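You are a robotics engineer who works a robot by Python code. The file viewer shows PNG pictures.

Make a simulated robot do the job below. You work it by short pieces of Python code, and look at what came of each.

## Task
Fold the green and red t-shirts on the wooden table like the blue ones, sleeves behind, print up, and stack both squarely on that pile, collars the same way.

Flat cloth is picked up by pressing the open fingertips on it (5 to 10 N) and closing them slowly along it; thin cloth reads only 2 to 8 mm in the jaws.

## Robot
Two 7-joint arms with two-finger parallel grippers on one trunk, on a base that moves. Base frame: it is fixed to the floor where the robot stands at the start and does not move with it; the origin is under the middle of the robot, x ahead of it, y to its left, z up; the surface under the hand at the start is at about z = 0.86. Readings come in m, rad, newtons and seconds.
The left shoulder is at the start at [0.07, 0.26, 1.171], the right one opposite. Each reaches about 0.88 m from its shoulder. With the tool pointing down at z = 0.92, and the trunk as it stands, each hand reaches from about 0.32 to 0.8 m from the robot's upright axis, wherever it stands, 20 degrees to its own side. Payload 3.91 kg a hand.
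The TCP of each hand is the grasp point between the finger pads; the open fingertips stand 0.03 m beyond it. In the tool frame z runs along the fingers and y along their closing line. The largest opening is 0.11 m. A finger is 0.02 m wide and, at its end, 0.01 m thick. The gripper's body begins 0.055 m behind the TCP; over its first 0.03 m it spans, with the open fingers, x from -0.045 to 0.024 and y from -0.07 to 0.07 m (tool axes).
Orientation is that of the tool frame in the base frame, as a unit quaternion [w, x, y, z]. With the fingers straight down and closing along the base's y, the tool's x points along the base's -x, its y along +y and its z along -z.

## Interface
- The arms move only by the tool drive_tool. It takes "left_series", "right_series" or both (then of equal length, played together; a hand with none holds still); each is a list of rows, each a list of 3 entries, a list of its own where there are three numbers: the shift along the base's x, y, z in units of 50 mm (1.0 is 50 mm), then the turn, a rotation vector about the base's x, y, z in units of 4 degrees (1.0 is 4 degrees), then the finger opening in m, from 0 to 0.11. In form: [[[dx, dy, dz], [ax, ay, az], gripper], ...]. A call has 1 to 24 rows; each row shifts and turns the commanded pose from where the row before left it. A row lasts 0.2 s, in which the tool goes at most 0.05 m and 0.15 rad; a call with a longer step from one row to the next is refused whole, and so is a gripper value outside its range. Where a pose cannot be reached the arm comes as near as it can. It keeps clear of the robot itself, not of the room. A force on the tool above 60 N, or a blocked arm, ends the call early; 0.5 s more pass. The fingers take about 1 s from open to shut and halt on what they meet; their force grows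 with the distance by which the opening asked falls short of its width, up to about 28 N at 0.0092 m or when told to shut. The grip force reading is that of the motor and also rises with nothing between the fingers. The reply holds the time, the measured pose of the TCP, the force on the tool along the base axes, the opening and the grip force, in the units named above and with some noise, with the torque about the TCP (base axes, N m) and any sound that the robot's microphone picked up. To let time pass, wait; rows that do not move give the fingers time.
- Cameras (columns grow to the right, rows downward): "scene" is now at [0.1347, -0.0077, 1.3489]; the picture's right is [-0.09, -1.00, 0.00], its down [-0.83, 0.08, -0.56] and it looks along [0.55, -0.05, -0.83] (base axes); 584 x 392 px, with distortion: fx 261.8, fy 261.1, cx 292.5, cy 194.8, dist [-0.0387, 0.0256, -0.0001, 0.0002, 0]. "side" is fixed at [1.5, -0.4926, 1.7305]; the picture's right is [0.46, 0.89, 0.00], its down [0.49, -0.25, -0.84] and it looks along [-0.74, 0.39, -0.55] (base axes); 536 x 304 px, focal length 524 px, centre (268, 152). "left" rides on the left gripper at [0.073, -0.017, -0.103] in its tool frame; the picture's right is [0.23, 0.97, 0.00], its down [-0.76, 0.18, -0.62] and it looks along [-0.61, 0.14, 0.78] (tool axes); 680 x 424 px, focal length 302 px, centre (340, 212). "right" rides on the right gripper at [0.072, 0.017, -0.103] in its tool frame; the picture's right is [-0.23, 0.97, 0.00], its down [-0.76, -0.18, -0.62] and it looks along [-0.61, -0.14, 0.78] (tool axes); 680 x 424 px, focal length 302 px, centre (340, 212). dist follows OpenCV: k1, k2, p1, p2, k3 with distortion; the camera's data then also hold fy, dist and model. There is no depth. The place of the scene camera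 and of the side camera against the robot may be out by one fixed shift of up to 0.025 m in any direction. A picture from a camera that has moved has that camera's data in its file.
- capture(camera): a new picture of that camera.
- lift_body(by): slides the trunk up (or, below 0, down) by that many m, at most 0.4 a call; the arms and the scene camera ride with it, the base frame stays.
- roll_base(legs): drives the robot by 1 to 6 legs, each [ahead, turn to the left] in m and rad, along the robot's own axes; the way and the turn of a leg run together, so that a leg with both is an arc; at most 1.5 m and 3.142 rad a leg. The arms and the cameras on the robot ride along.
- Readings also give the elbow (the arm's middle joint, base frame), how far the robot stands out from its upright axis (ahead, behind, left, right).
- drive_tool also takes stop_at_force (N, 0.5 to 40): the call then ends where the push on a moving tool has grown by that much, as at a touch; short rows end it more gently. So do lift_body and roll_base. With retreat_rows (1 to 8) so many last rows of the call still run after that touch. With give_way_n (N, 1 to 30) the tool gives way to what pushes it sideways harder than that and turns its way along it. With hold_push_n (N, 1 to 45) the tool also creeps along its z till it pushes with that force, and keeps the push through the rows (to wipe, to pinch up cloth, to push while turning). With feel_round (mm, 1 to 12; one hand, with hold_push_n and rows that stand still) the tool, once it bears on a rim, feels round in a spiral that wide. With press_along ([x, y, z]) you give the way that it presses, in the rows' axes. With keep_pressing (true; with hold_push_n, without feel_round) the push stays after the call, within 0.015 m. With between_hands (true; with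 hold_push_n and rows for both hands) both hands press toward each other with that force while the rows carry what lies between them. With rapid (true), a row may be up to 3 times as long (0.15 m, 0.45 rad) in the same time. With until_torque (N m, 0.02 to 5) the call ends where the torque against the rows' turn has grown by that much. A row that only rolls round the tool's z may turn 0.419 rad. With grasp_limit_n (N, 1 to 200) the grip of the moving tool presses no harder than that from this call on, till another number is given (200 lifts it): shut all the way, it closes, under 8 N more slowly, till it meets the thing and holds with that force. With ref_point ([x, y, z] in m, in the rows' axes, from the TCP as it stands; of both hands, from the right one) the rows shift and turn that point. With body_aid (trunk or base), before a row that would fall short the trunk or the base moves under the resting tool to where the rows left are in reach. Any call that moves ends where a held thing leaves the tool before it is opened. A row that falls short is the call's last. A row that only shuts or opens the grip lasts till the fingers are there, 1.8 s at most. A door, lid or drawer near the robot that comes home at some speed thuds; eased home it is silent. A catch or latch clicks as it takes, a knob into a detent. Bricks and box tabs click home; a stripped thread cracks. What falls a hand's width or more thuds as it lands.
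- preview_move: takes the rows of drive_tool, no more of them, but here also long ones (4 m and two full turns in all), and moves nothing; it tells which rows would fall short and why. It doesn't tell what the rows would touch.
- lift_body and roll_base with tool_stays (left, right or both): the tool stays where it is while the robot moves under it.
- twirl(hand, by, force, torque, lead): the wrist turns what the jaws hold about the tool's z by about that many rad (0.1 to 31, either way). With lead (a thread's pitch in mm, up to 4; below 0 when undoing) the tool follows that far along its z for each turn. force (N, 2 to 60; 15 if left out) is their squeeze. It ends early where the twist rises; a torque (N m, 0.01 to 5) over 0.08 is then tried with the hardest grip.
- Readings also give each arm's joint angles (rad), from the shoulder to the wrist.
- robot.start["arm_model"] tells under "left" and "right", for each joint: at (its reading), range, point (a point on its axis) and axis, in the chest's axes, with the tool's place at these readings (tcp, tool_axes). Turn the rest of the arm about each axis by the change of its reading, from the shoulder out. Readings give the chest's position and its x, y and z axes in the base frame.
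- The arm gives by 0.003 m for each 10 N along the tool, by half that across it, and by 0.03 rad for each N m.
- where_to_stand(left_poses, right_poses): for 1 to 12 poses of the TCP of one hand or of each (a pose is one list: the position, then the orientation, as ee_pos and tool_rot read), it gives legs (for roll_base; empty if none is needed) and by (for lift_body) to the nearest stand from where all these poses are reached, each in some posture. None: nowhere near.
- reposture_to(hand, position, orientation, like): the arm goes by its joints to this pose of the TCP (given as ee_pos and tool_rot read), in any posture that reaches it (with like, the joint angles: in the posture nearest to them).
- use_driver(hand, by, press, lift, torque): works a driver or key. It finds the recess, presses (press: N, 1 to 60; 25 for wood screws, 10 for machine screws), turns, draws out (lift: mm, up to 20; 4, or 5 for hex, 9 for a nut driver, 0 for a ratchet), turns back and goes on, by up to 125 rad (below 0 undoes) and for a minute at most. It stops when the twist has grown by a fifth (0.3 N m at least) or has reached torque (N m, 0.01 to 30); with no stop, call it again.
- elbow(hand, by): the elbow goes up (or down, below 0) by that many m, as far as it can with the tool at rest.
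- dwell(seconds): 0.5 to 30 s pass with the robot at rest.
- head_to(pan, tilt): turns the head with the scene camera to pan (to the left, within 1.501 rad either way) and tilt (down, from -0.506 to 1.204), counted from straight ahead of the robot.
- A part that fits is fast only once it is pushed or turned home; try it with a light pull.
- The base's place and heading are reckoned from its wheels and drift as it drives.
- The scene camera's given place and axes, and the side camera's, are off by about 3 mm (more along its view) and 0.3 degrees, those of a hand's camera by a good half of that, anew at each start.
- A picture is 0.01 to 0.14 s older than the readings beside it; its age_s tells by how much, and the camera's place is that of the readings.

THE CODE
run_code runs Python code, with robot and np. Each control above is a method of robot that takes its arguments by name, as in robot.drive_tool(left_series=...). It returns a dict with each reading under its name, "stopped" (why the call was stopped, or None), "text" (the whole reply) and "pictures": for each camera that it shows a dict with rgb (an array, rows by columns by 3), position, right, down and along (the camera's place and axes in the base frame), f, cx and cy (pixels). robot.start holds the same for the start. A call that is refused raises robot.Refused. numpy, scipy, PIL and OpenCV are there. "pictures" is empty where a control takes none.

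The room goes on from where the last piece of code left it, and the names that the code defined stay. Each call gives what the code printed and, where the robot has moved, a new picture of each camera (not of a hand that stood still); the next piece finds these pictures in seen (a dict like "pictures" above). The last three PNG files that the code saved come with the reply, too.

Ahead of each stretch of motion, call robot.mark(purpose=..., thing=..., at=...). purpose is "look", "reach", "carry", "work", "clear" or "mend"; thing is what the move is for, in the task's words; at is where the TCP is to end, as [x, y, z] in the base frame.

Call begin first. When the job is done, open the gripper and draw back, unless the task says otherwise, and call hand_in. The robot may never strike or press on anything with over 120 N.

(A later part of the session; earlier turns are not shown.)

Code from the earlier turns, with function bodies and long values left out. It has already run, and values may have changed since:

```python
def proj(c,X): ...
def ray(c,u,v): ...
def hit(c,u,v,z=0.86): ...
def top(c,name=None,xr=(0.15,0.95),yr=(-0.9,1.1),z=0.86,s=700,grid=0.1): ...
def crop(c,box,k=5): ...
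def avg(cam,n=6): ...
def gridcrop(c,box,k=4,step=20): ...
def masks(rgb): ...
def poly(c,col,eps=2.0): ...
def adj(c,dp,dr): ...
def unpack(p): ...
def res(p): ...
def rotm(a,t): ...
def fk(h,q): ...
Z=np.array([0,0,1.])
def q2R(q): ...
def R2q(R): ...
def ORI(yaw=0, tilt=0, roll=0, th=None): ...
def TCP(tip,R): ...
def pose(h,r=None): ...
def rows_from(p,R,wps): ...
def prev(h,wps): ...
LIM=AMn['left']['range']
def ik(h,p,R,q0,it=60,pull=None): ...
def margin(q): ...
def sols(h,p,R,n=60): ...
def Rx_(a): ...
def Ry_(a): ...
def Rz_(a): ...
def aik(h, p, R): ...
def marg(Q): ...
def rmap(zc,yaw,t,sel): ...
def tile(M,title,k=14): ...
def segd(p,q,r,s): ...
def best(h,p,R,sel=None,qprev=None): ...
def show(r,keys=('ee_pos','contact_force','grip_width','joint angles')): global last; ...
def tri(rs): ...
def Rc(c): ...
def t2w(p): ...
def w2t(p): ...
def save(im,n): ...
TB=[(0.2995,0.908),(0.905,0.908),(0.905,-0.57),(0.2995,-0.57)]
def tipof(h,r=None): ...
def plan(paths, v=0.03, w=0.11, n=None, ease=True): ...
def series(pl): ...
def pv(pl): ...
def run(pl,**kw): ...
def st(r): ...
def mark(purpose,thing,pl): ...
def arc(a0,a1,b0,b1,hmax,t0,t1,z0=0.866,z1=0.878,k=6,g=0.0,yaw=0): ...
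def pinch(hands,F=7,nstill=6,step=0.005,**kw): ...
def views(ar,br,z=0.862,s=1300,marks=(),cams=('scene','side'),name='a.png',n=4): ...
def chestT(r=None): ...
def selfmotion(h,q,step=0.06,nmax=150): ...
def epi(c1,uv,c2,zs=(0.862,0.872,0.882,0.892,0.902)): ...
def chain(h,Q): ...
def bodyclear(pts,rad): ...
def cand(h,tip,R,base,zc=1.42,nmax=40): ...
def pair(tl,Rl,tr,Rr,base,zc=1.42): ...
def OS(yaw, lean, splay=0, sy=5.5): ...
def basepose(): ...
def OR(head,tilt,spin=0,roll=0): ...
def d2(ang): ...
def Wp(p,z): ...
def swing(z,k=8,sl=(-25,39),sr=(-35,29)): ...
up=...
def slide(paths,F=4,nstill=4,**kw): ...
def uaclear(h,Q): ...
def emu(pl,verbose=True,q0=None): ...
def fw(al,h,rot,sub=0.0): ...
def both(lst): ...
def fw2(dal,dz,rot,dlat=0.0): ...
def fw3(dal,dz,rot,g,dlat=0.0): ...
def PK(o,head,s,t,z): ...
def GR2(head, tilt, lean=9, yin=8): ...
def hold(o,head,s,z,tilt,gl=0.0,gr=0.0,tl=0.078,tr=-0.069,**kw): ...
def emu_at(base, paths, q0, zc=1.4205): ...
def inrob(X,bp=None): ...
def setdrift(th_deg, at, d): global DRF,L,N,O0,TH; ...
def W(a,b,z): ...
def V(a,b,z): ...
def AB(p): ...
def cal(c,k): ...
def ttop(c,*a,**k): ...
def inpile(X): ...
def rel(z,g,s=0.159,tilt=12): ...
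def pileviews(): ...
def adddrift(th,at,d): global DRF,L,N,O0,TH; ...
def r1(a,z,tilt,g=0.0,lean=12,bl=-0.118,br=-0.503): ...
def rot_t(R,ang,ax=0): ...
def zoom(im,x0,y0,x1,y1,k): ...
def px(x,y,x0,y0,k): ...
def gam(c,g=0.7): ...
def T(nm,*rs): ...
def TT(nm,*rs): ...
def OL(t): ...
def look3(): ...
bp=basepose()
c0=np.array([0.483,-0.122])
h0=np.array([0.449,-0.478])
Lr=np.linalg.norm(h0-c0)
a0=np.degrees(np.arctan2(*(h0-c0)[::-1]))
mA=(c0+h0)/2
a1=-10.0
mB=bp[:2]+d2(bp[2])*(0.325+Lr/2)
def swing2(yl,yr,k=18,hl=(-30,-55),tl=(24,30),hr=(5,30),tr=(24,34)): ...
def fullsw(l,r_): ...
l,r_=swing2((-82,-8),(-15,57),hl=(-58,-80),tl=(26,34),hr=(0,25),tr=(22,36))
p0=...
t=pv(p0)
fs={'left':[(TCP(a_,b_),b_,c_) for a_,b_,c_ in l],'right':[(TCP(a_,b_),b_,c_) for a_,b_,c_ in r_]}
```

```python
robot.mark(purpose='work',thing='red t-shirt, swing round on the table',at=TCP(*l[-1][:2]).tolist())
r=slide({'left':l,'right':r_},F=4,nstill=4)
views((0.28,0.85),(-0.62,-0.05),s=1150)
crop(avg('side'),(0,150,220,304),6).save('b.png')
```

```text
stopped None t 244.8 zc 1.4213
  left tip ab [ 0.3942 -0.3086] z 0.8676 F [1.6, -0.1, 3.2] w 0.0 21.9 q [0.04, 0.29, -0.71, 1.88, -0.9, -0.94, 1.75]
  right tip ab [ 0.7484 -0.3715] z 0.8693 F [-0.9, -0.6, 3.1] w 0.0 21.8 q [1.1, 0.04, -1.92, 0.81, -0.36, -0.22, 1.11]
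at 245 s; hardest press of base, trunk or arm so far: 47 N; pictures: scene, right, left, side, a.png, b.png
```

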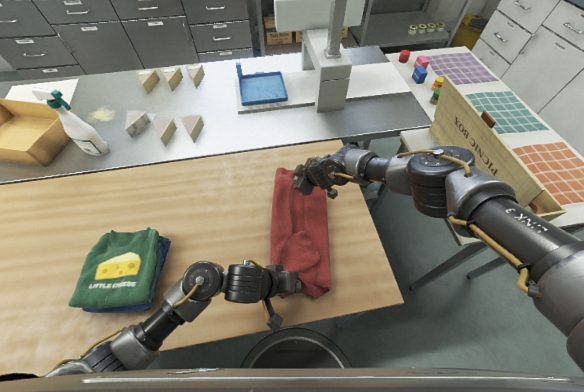

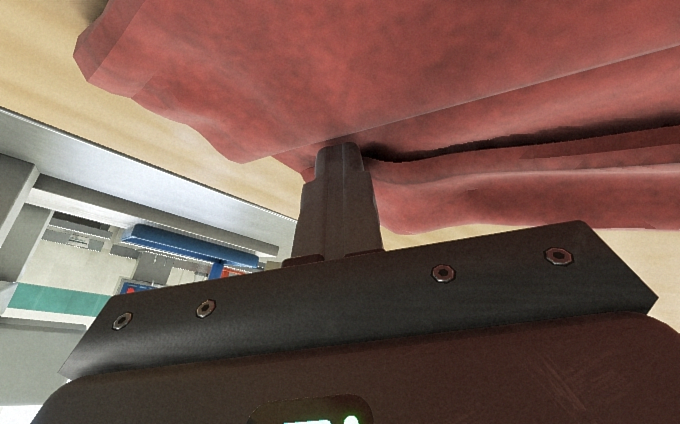

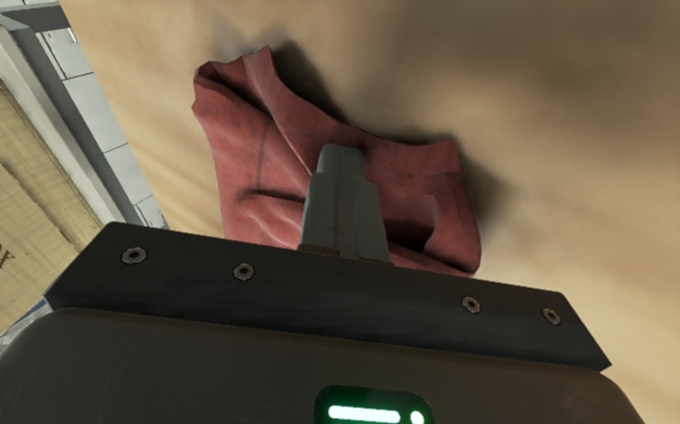

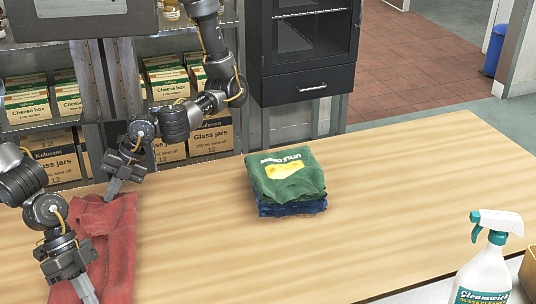

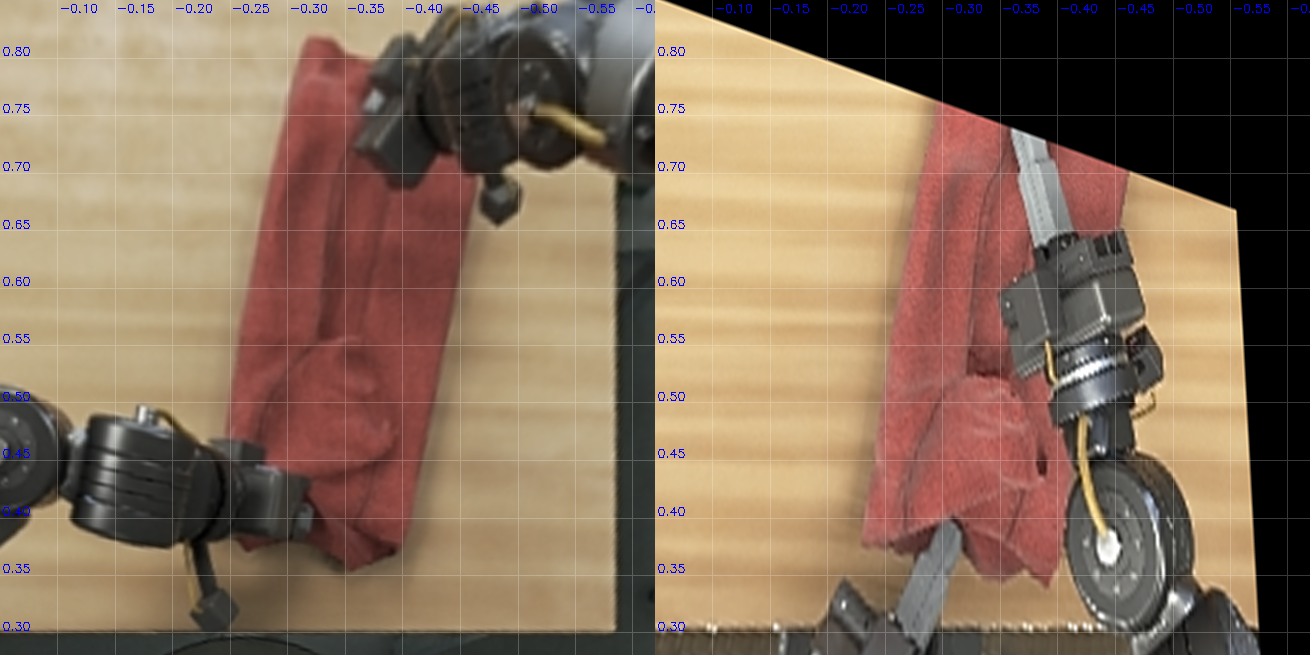

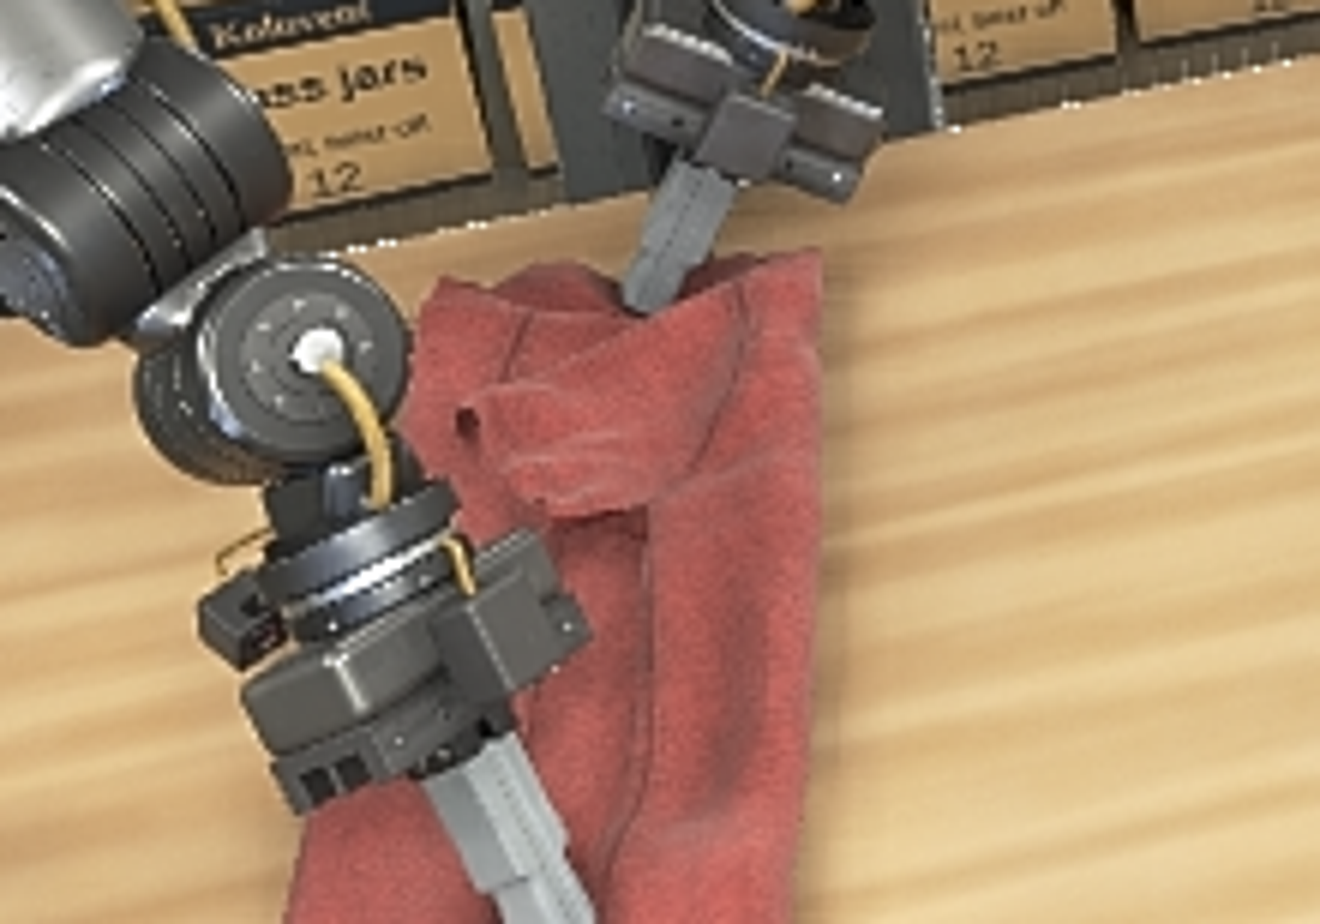

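```python
bp=basepose();off=d2(bp[2])*0.12
tl0,Rl0=tipof('left');tr0,Rr0=tipof('right')
pl=plan({'left':[(tl0+V(-0.004,0.004,0.032),Rl0,0.004),(W(0.44,-0.275,0.928),OR(-56,35,30),0.028),(W(0.392+off[0],-0.252+off[1],0.925),OR(-39,38),0.036)],
         'right':[(tr0+V(-0.012,-0.003,0.034),Rr0,0.0),(W(0.61,-0.39,0.935),OR(20,37,15),0.02),(W(0.368+off[0],-0.378+off[1],0.925),OR(18,38),0.036)]},v=0.035,w=0.12)
t=pv(pl);print(len(pl['left']),t);emu(pl)
```

```text
10 every row is in reach
 emu left err 0.0002 min j2 0.29 margin 0.37 (j5) ua 0.050 body 0.087 low 0.977 end [ 0.26  0.45 -1.07  2.01 -0.11 -1.18  0.81]
 emu right err 0.0002 min j2 0.09 margin 0.48 (j4) ua 0.034 body 0.155 low 0.976 end [ 0.92  0.53 -1.9   2.03 -0.13 -1.15  1.6 ]
 emu arm-arm 0.038
at 245 s; hardest press of base, trunk or arm so far: 47 N; pictures: scene, side
```

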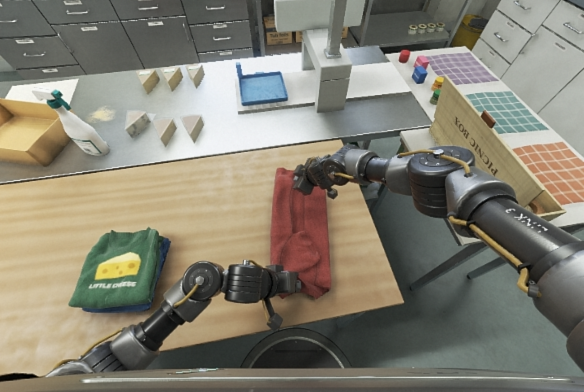

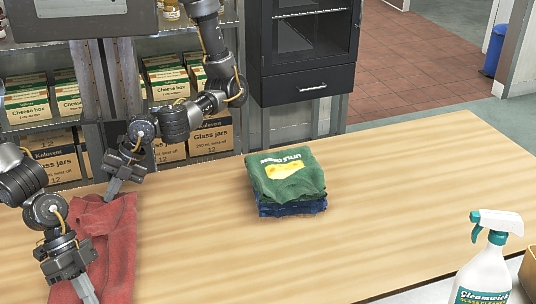

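```python
scA=cal(avg('scene',4),'scene')
assert t.startswith('every')
mark('reach','red t-shirt, shoulders',pl)
r=run(pl)
robot.mark(purpose='reach',thing='red t-shirt, shoulders',at=TCP(W(0.392,-0.252,0.925),OR(-39,38)).tolist())
r=st(robot.roll_base(legs=[[-0.12,0]]));print(basepose())
scB=cal(avg('scene',4),'scene')
views((0.28,0.92),(-0.62,-0.05),s=1050,marks=[TB])
cr=avg('right');cl_=avg('left')
save(np.vstack([gridcrop(gam(cr),(250,0,610,150),4),gridcrop(gam(cl_),(70,0,430,150),4)]),'b.png')
```

```text
stopped None t 247.5 zc 1.4214
  left tip ab [ 0.5107 -0.2722] z 0.9232 F [2.1, -0.9, -1.5] w 0.0361 0.1 q [0.26, 0.46, -1.09, 2.0, -0.07, -1.18, 0.78]
  right tip ab [ 0.4849 -0.3987] z 0.9227 F [0.1, 0.2, -0.2] w 0.0363 0.1 q [0.91, 0.54, -1.9, 2.03, -0.1, -1.15, 1.59]
stopped None t 248.9 zc 1.4214
  left tip ab [ 0.3946 -0.2505] z 0.9225 F [2.6, -1.0, -1.6] w 0.0361 0.1 q [0.26, 0.45, -1.09, 2.0, -0.07, -1.18, 0.78]
  right tip ab [ 0.3696 -0.377 ] z 0.9215 F [0.4, 0.0, -0.6] w 0.0363 0.1 q [0.91, 0.54, -1.9, 2.03, -0.1, -1.15, 1.58]
[-0.0366474  -0.23566566 -9.64281826]
at 249 s; hardest press of base, trunk or arm so far: 47 N; pictures: scene, right, left, side, a.png, b.png
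```

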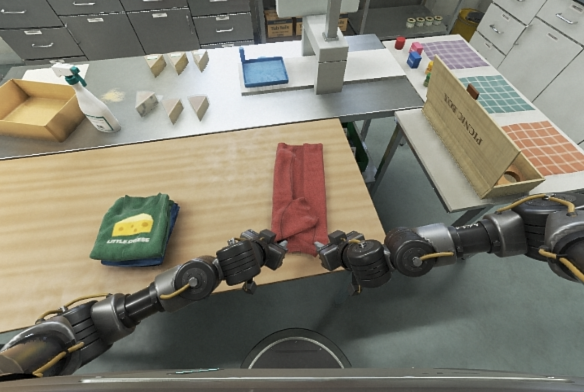

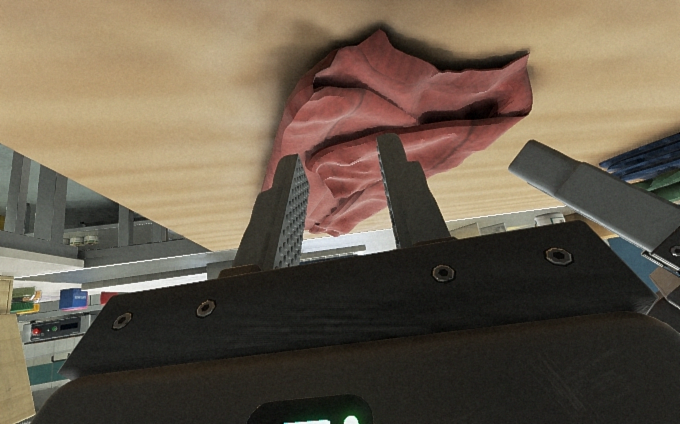

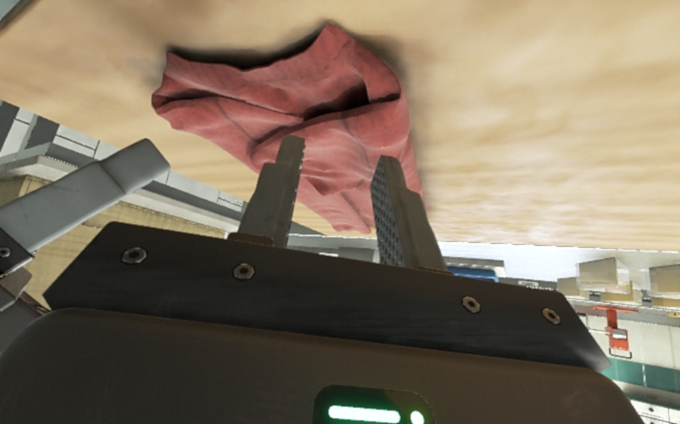

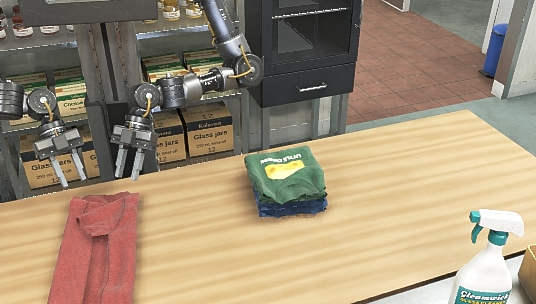

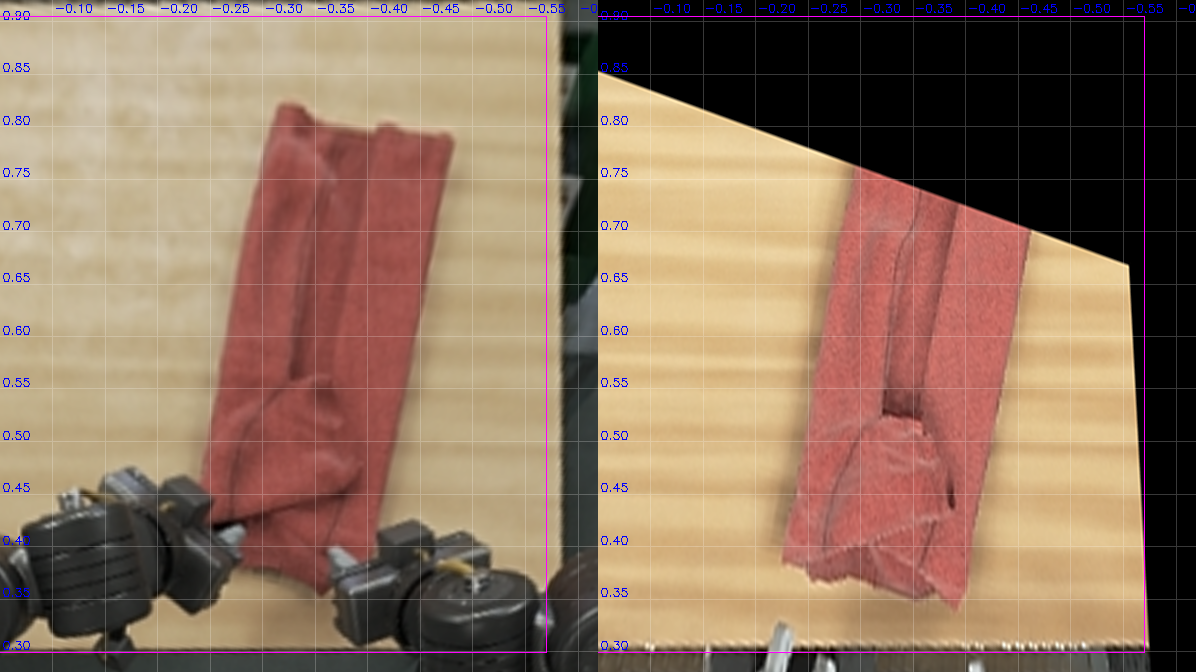

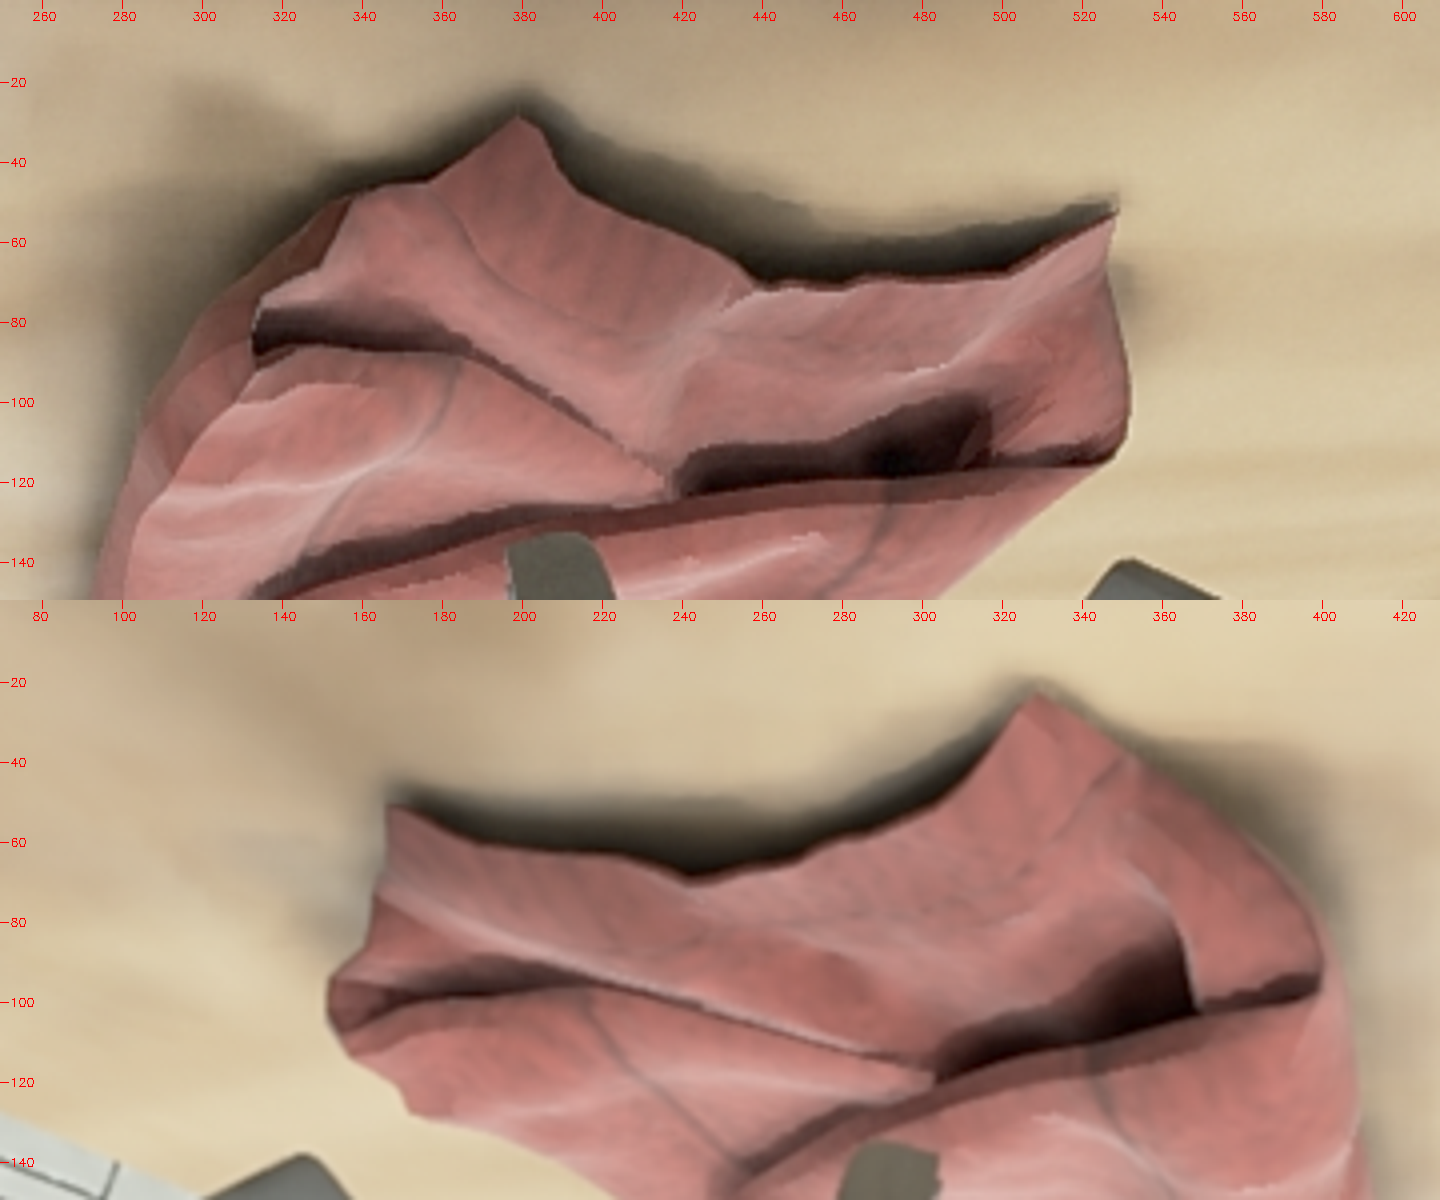

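```python
P_={}
for nm,a_,b_ in [('colR',(379.5,28.5),(166,50)),('colL',(529,52),(328.5,22.5)),('shL',(529,112),(400,95)),('shR',(312.5,84),(152,101)),('neckmid',(439,71),(243,70)),('seamL',(472,119),(342,111)),('seamR',(365,89),(214,97)),('cross',(418,123),(303,119)),('ridgeR',(357,45),(163.5,72))]:
    P_[nm]=TT(nm,(cr,*a_),(cl_,*b_))
save(np.hstack([ttop(gam(c),(0.33,0.48),(-0.43,-0.20),z=0.872,s=3200,grid=0.02) for c in (cl_,cr)]),'a.png')
# where the picnic box stands
save(np.hstack([gridcrop(scA,(400,50,584,250),4),gridcrop(scB,(400,30,584,230),4)]),'b.png')
```

```text
colR [ 0.3485 -0.3508] 0.8633 err 0.0006
colL [ 0.3676 -0.2514] 0.8622 err 0.0005
shL [ 0.4053 -0.2265] 0.8806 err 0.0008
shR [ 0.365  -0.3851] 0.8798 err 0.0001
neckmid [ 0.3717 -0.3099] 0.8699 err 0.0004
seamL [ 0.4136 -0.266 ] 0.878 err 0.0005
seamR [ 0.385  -0.3514] 0.8697 err 0.0005
cross [ 0.4227 -0.303 ] 0.8724 err 0.0000
ridgeR [ 0.3548 -0.362 ] 0.8686 err 0.0020
at 249 s; hardest press of base, trunk or arm so far: 47 N; pictures: a.png, b.png
```

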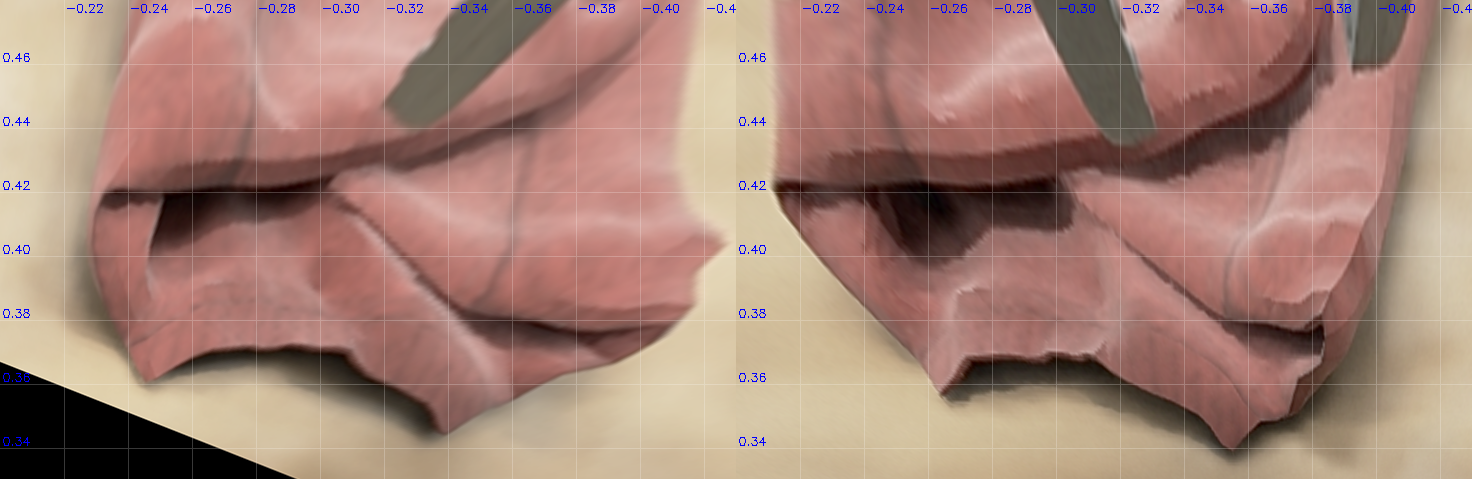

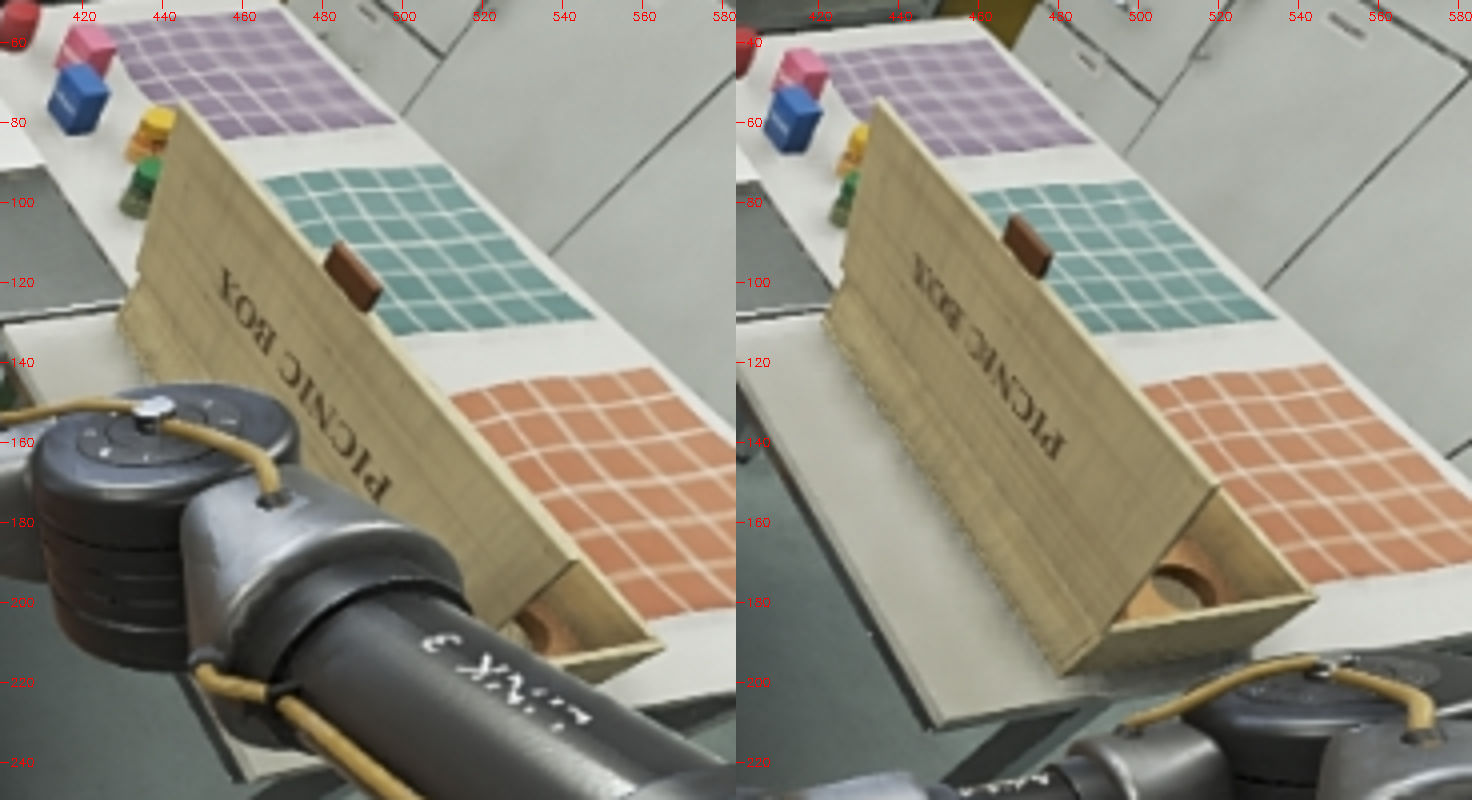

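```python
TT('lid near top',(scA,543,189.5),(scB,519.5,150.5));TT('lid far top',(scA,445,74),(scB,435.5,54));TT('box corner',(scA,565,211),(scB,544,179));TT('cream table corner',(scA,460,245),(scB,449.5,211))
SH=-11.0;e_s=V(*d2(SH),0);e_t=V(*d2(SH+90),0)
CM=(AB(P_['colL'])+AB(P_['colR']))/2;print(CM)
RL=OR(SH-29,38);RR=OR(SH+29,38)
tL=PK(CM,SH,0.025,0.062,0.868)+V(*d2(SH-29),0)*0.008;tR=PK(CM,SH,0.024,-0.062,0.868)+V(*d2(SH+29),0)*0.008
print(AB(tL),AB(tR))
def fw(al,h,rot,sub=0.0):
    M=rotm(e_t,np.radians(rot));o=e_s*(al-sub)+Z*h
    return (tL+o,M@RL,0.0),(tR+o,M@RR,0.0)
app={'left':[(tL+[0,0,0.03],RL,0.046),(tL+[0,0,0.008],RL,0.046)],'right':[(tR+[0,0,0.03],RR,0.046),(tR+[0,0,0.008],RR,0.046)]}
pl=plan(app,v=0.02);print(pv(pl));emu(pl)
b_=both([fw(0.012,0.035,0),fw(0.055,0.095,4),fw(0.115,0.125,10),fw(0.31,0.10,25,0.17),fw(0.345,0.055,40,0.17)])
pl=plan({h:app[h]+b_[h] for h in b_},v=0.025);print(pv(pl));emu(pl)
for hem in [(277.5,143),(323.5,144.5),(292,146)]:
    x=AB(hit(scB,*hem,0.868))-CM;print(x@d2(SH),x@d2(SH+90))
```

```text
lid near top [ 0.4392 -0.8708] 1.1282 err 0.0000
lid far top [ 0.9075 -0.8936] 1.1117 err 0.0007
box corner [ 0.442  -1.1051] 0.9504 err 0.0008
cream table corner [ 0.4228 -0.8175] 0.867 err 0.0015
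[ 0.35805876 -0.30108911]
[ 0.40055796 -0.25014075] [ 0.37739611 -0.36405728]
every row is in reach
 emu left err 0.0000 min j2 0.45 margin 0.55 (j4) ua 0.064 body 0.160 low 0.958 end [ 0.26  0.45 -1.13  1.85 -0.   -1.02  0.73]
 emu right err 0.0000 min j2 0.45 margin 0.54 (j4) ua 0.064 body 0.156 low 0.958 end [ 0.88  0.45 -2.    1.86  0.08 -1.08  1.5 ]
 emu arm-arm 0.028
every row is in reach
 emu left err 0.0004 min j2 -0.12 margin 0.00 (j5) ua 0.015 body 0.160 low 0.958 end [ 1.14 -0.12 -0.59  0.05 -1.17 -0.67  0.93]
 emu right err 0.0002 min j2 0.01 margin 0.27 (j5) ua 0.027 body 0.156 low 0.958 end [ 1.2   0.01 -1.53  0.52 -1.2   0.1   1.66]
 emu arm-arm 0.028
0.45018200038089184 0.07523619522246114
0.44566825620531275 -0.10025422967625235
0.43561345211042346 0.019561116333464124
at 249 s; hardest press of base, trunk or arm so far: 47 N; pictures: scene, side
```

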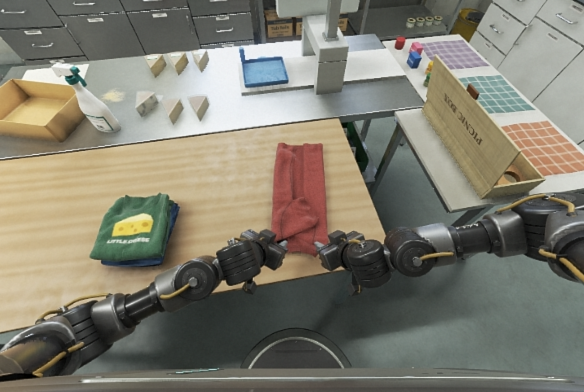

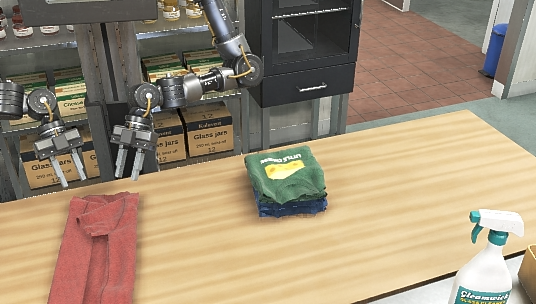

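```python
pl=plan(app,v=0.02);t=pv(pl);print(t);assert t.startswith('every')
mark('reach','red t-shirt, shoulders',pl)
r=run(pl)
cr=avg('right',2);cl_=avg('left',2)
save(np.vstack([gridcrop(gam(cr),(250,70,570,230),4),gridcrop(gam(cl_),(110,70,430,230),4)]),'a.png')
```

```text
every row is in reach
stopped None t 250.0 zc 1.4215
  left tip ab [ 0.3982 -0.2501] z 0.8769 F [2.0, -1.0, -1.5] w 0.046 0.1 q [0.26, 0.44, -1.14, 1.85, 0.02, -1.03, 0.71]
  right tip ab [ 0.3743 -0.3635] z 0.8769 F [0.2, -0.1, -0.3] w 0.0464 0.0 q [0.87, 0.46, -1.99, 1.86, 0.1, -1.08, 1.47]
at 250 s; hardest press of base, trunk or arm so far: 47 N; pictures: scene, right, left, side, a.png
```

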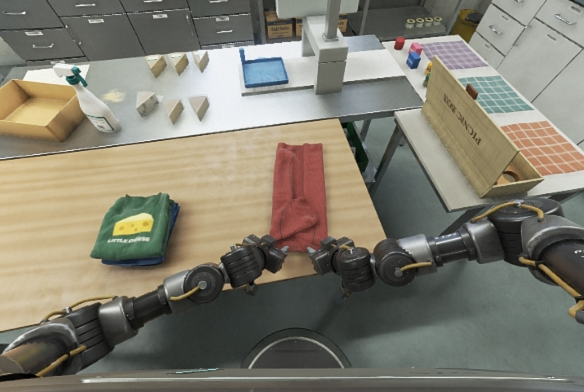

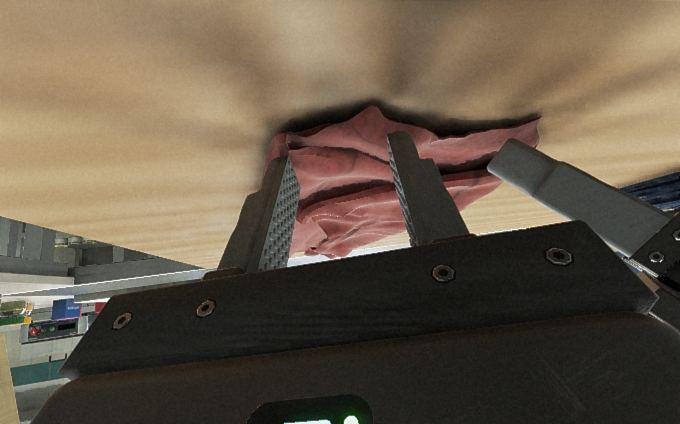

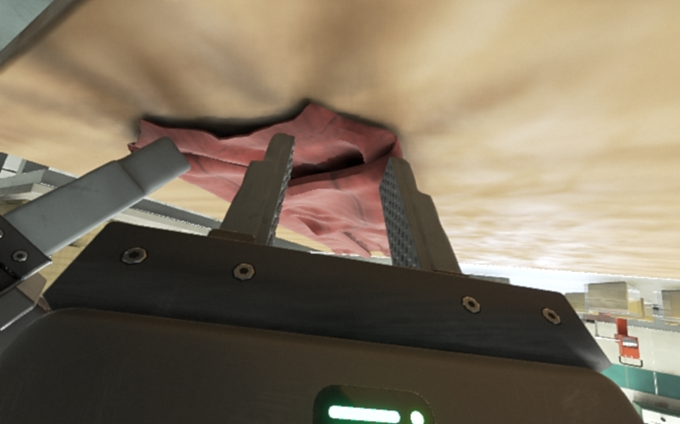

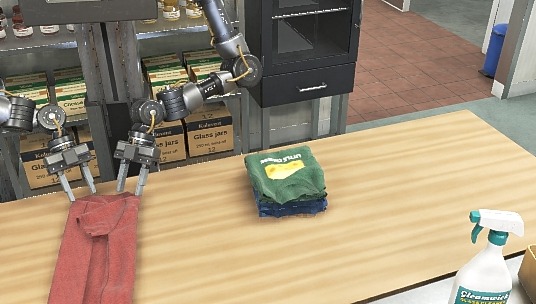

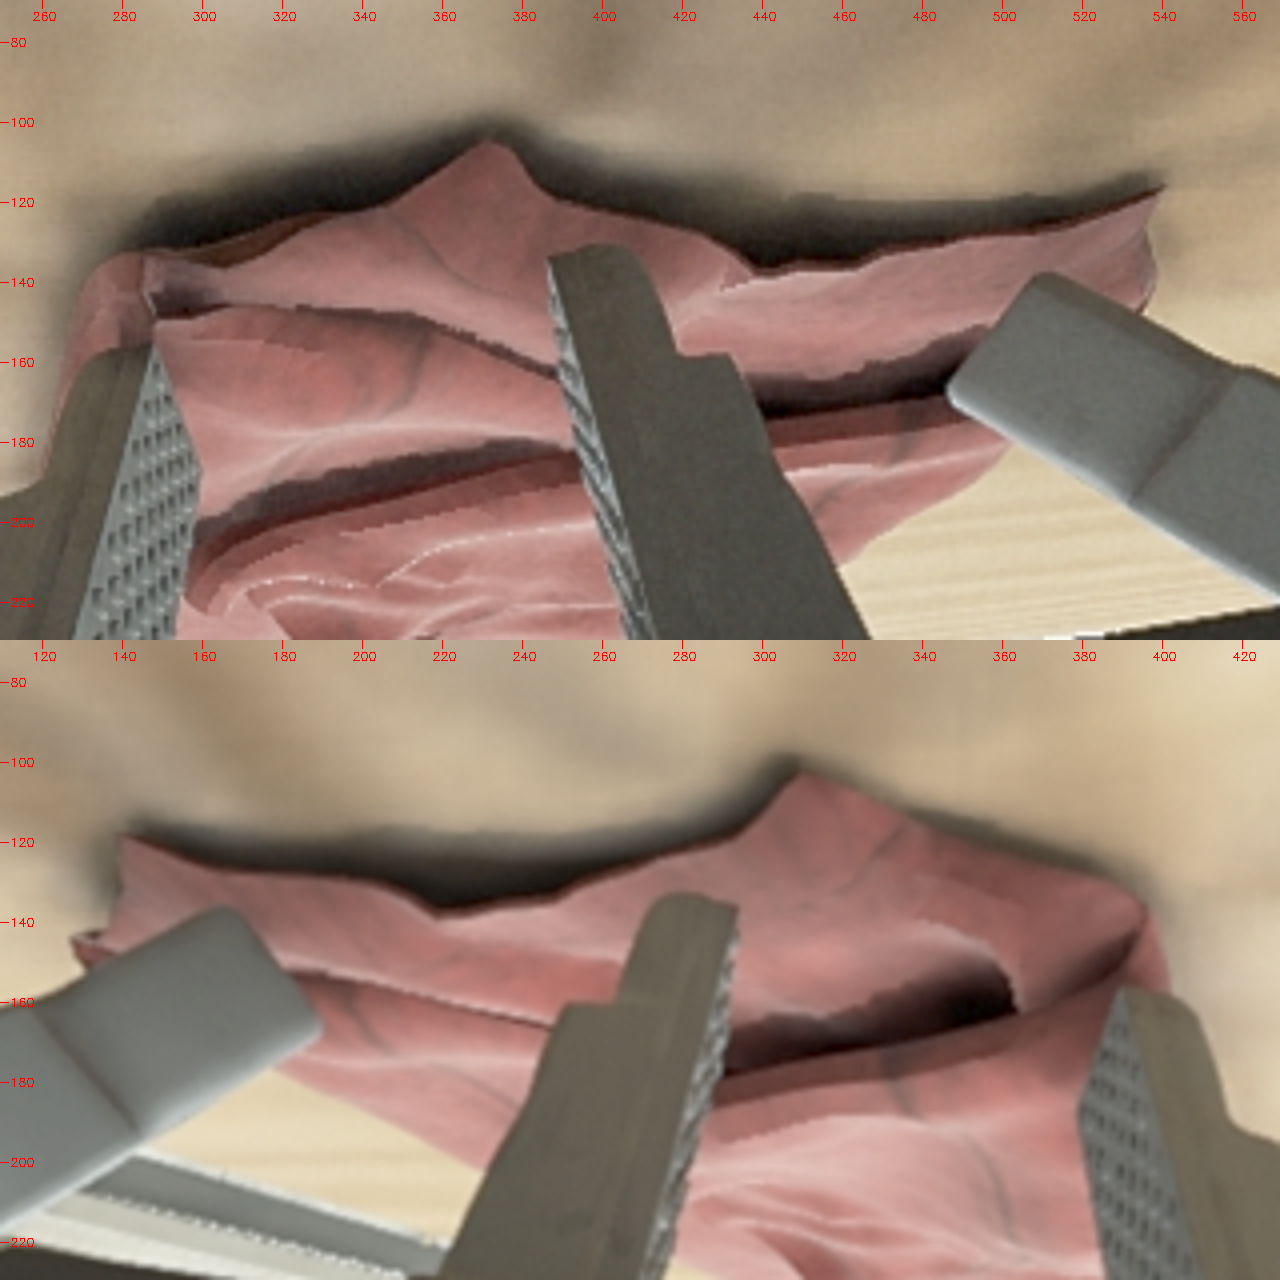

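```python
r=pinch(['left','right'],F=8,nstill=4,step=0.008)
cr=avg('right',2);cl_=avg('left',2)
save(np.vstack([gridcrop(gam(cr),(250,70,570,230),4),gridcrop(gam(cl_),(110,70,430,230),4)]),'a.png')
crop(avg('side'),(30,150,190,304),7).save('b.png')
```

```text
stopped None t 258.6 zc 1.4215
  left tip ab [ 0.3971 -0.2505] z 0.8684 F [2.8, -2.1, 7.8] w 0.0033 27.6 q [0.25, 0.44, -1.14, 1.82, 0.04, -0.98, 0.7]
  right tip ab [ 0.3744 -0.3628] z 0.8687 F [0.7, 1.0, 8.3] w 0.0062 6.1 q [0.86, 0.45, -2.01, 1.83, 0.16, -1.05, 1.44]
at 259 s; hardest press of base, trunk or arm so far: 47 N; pictures: scene, right, left, side, a.png, b.png
```

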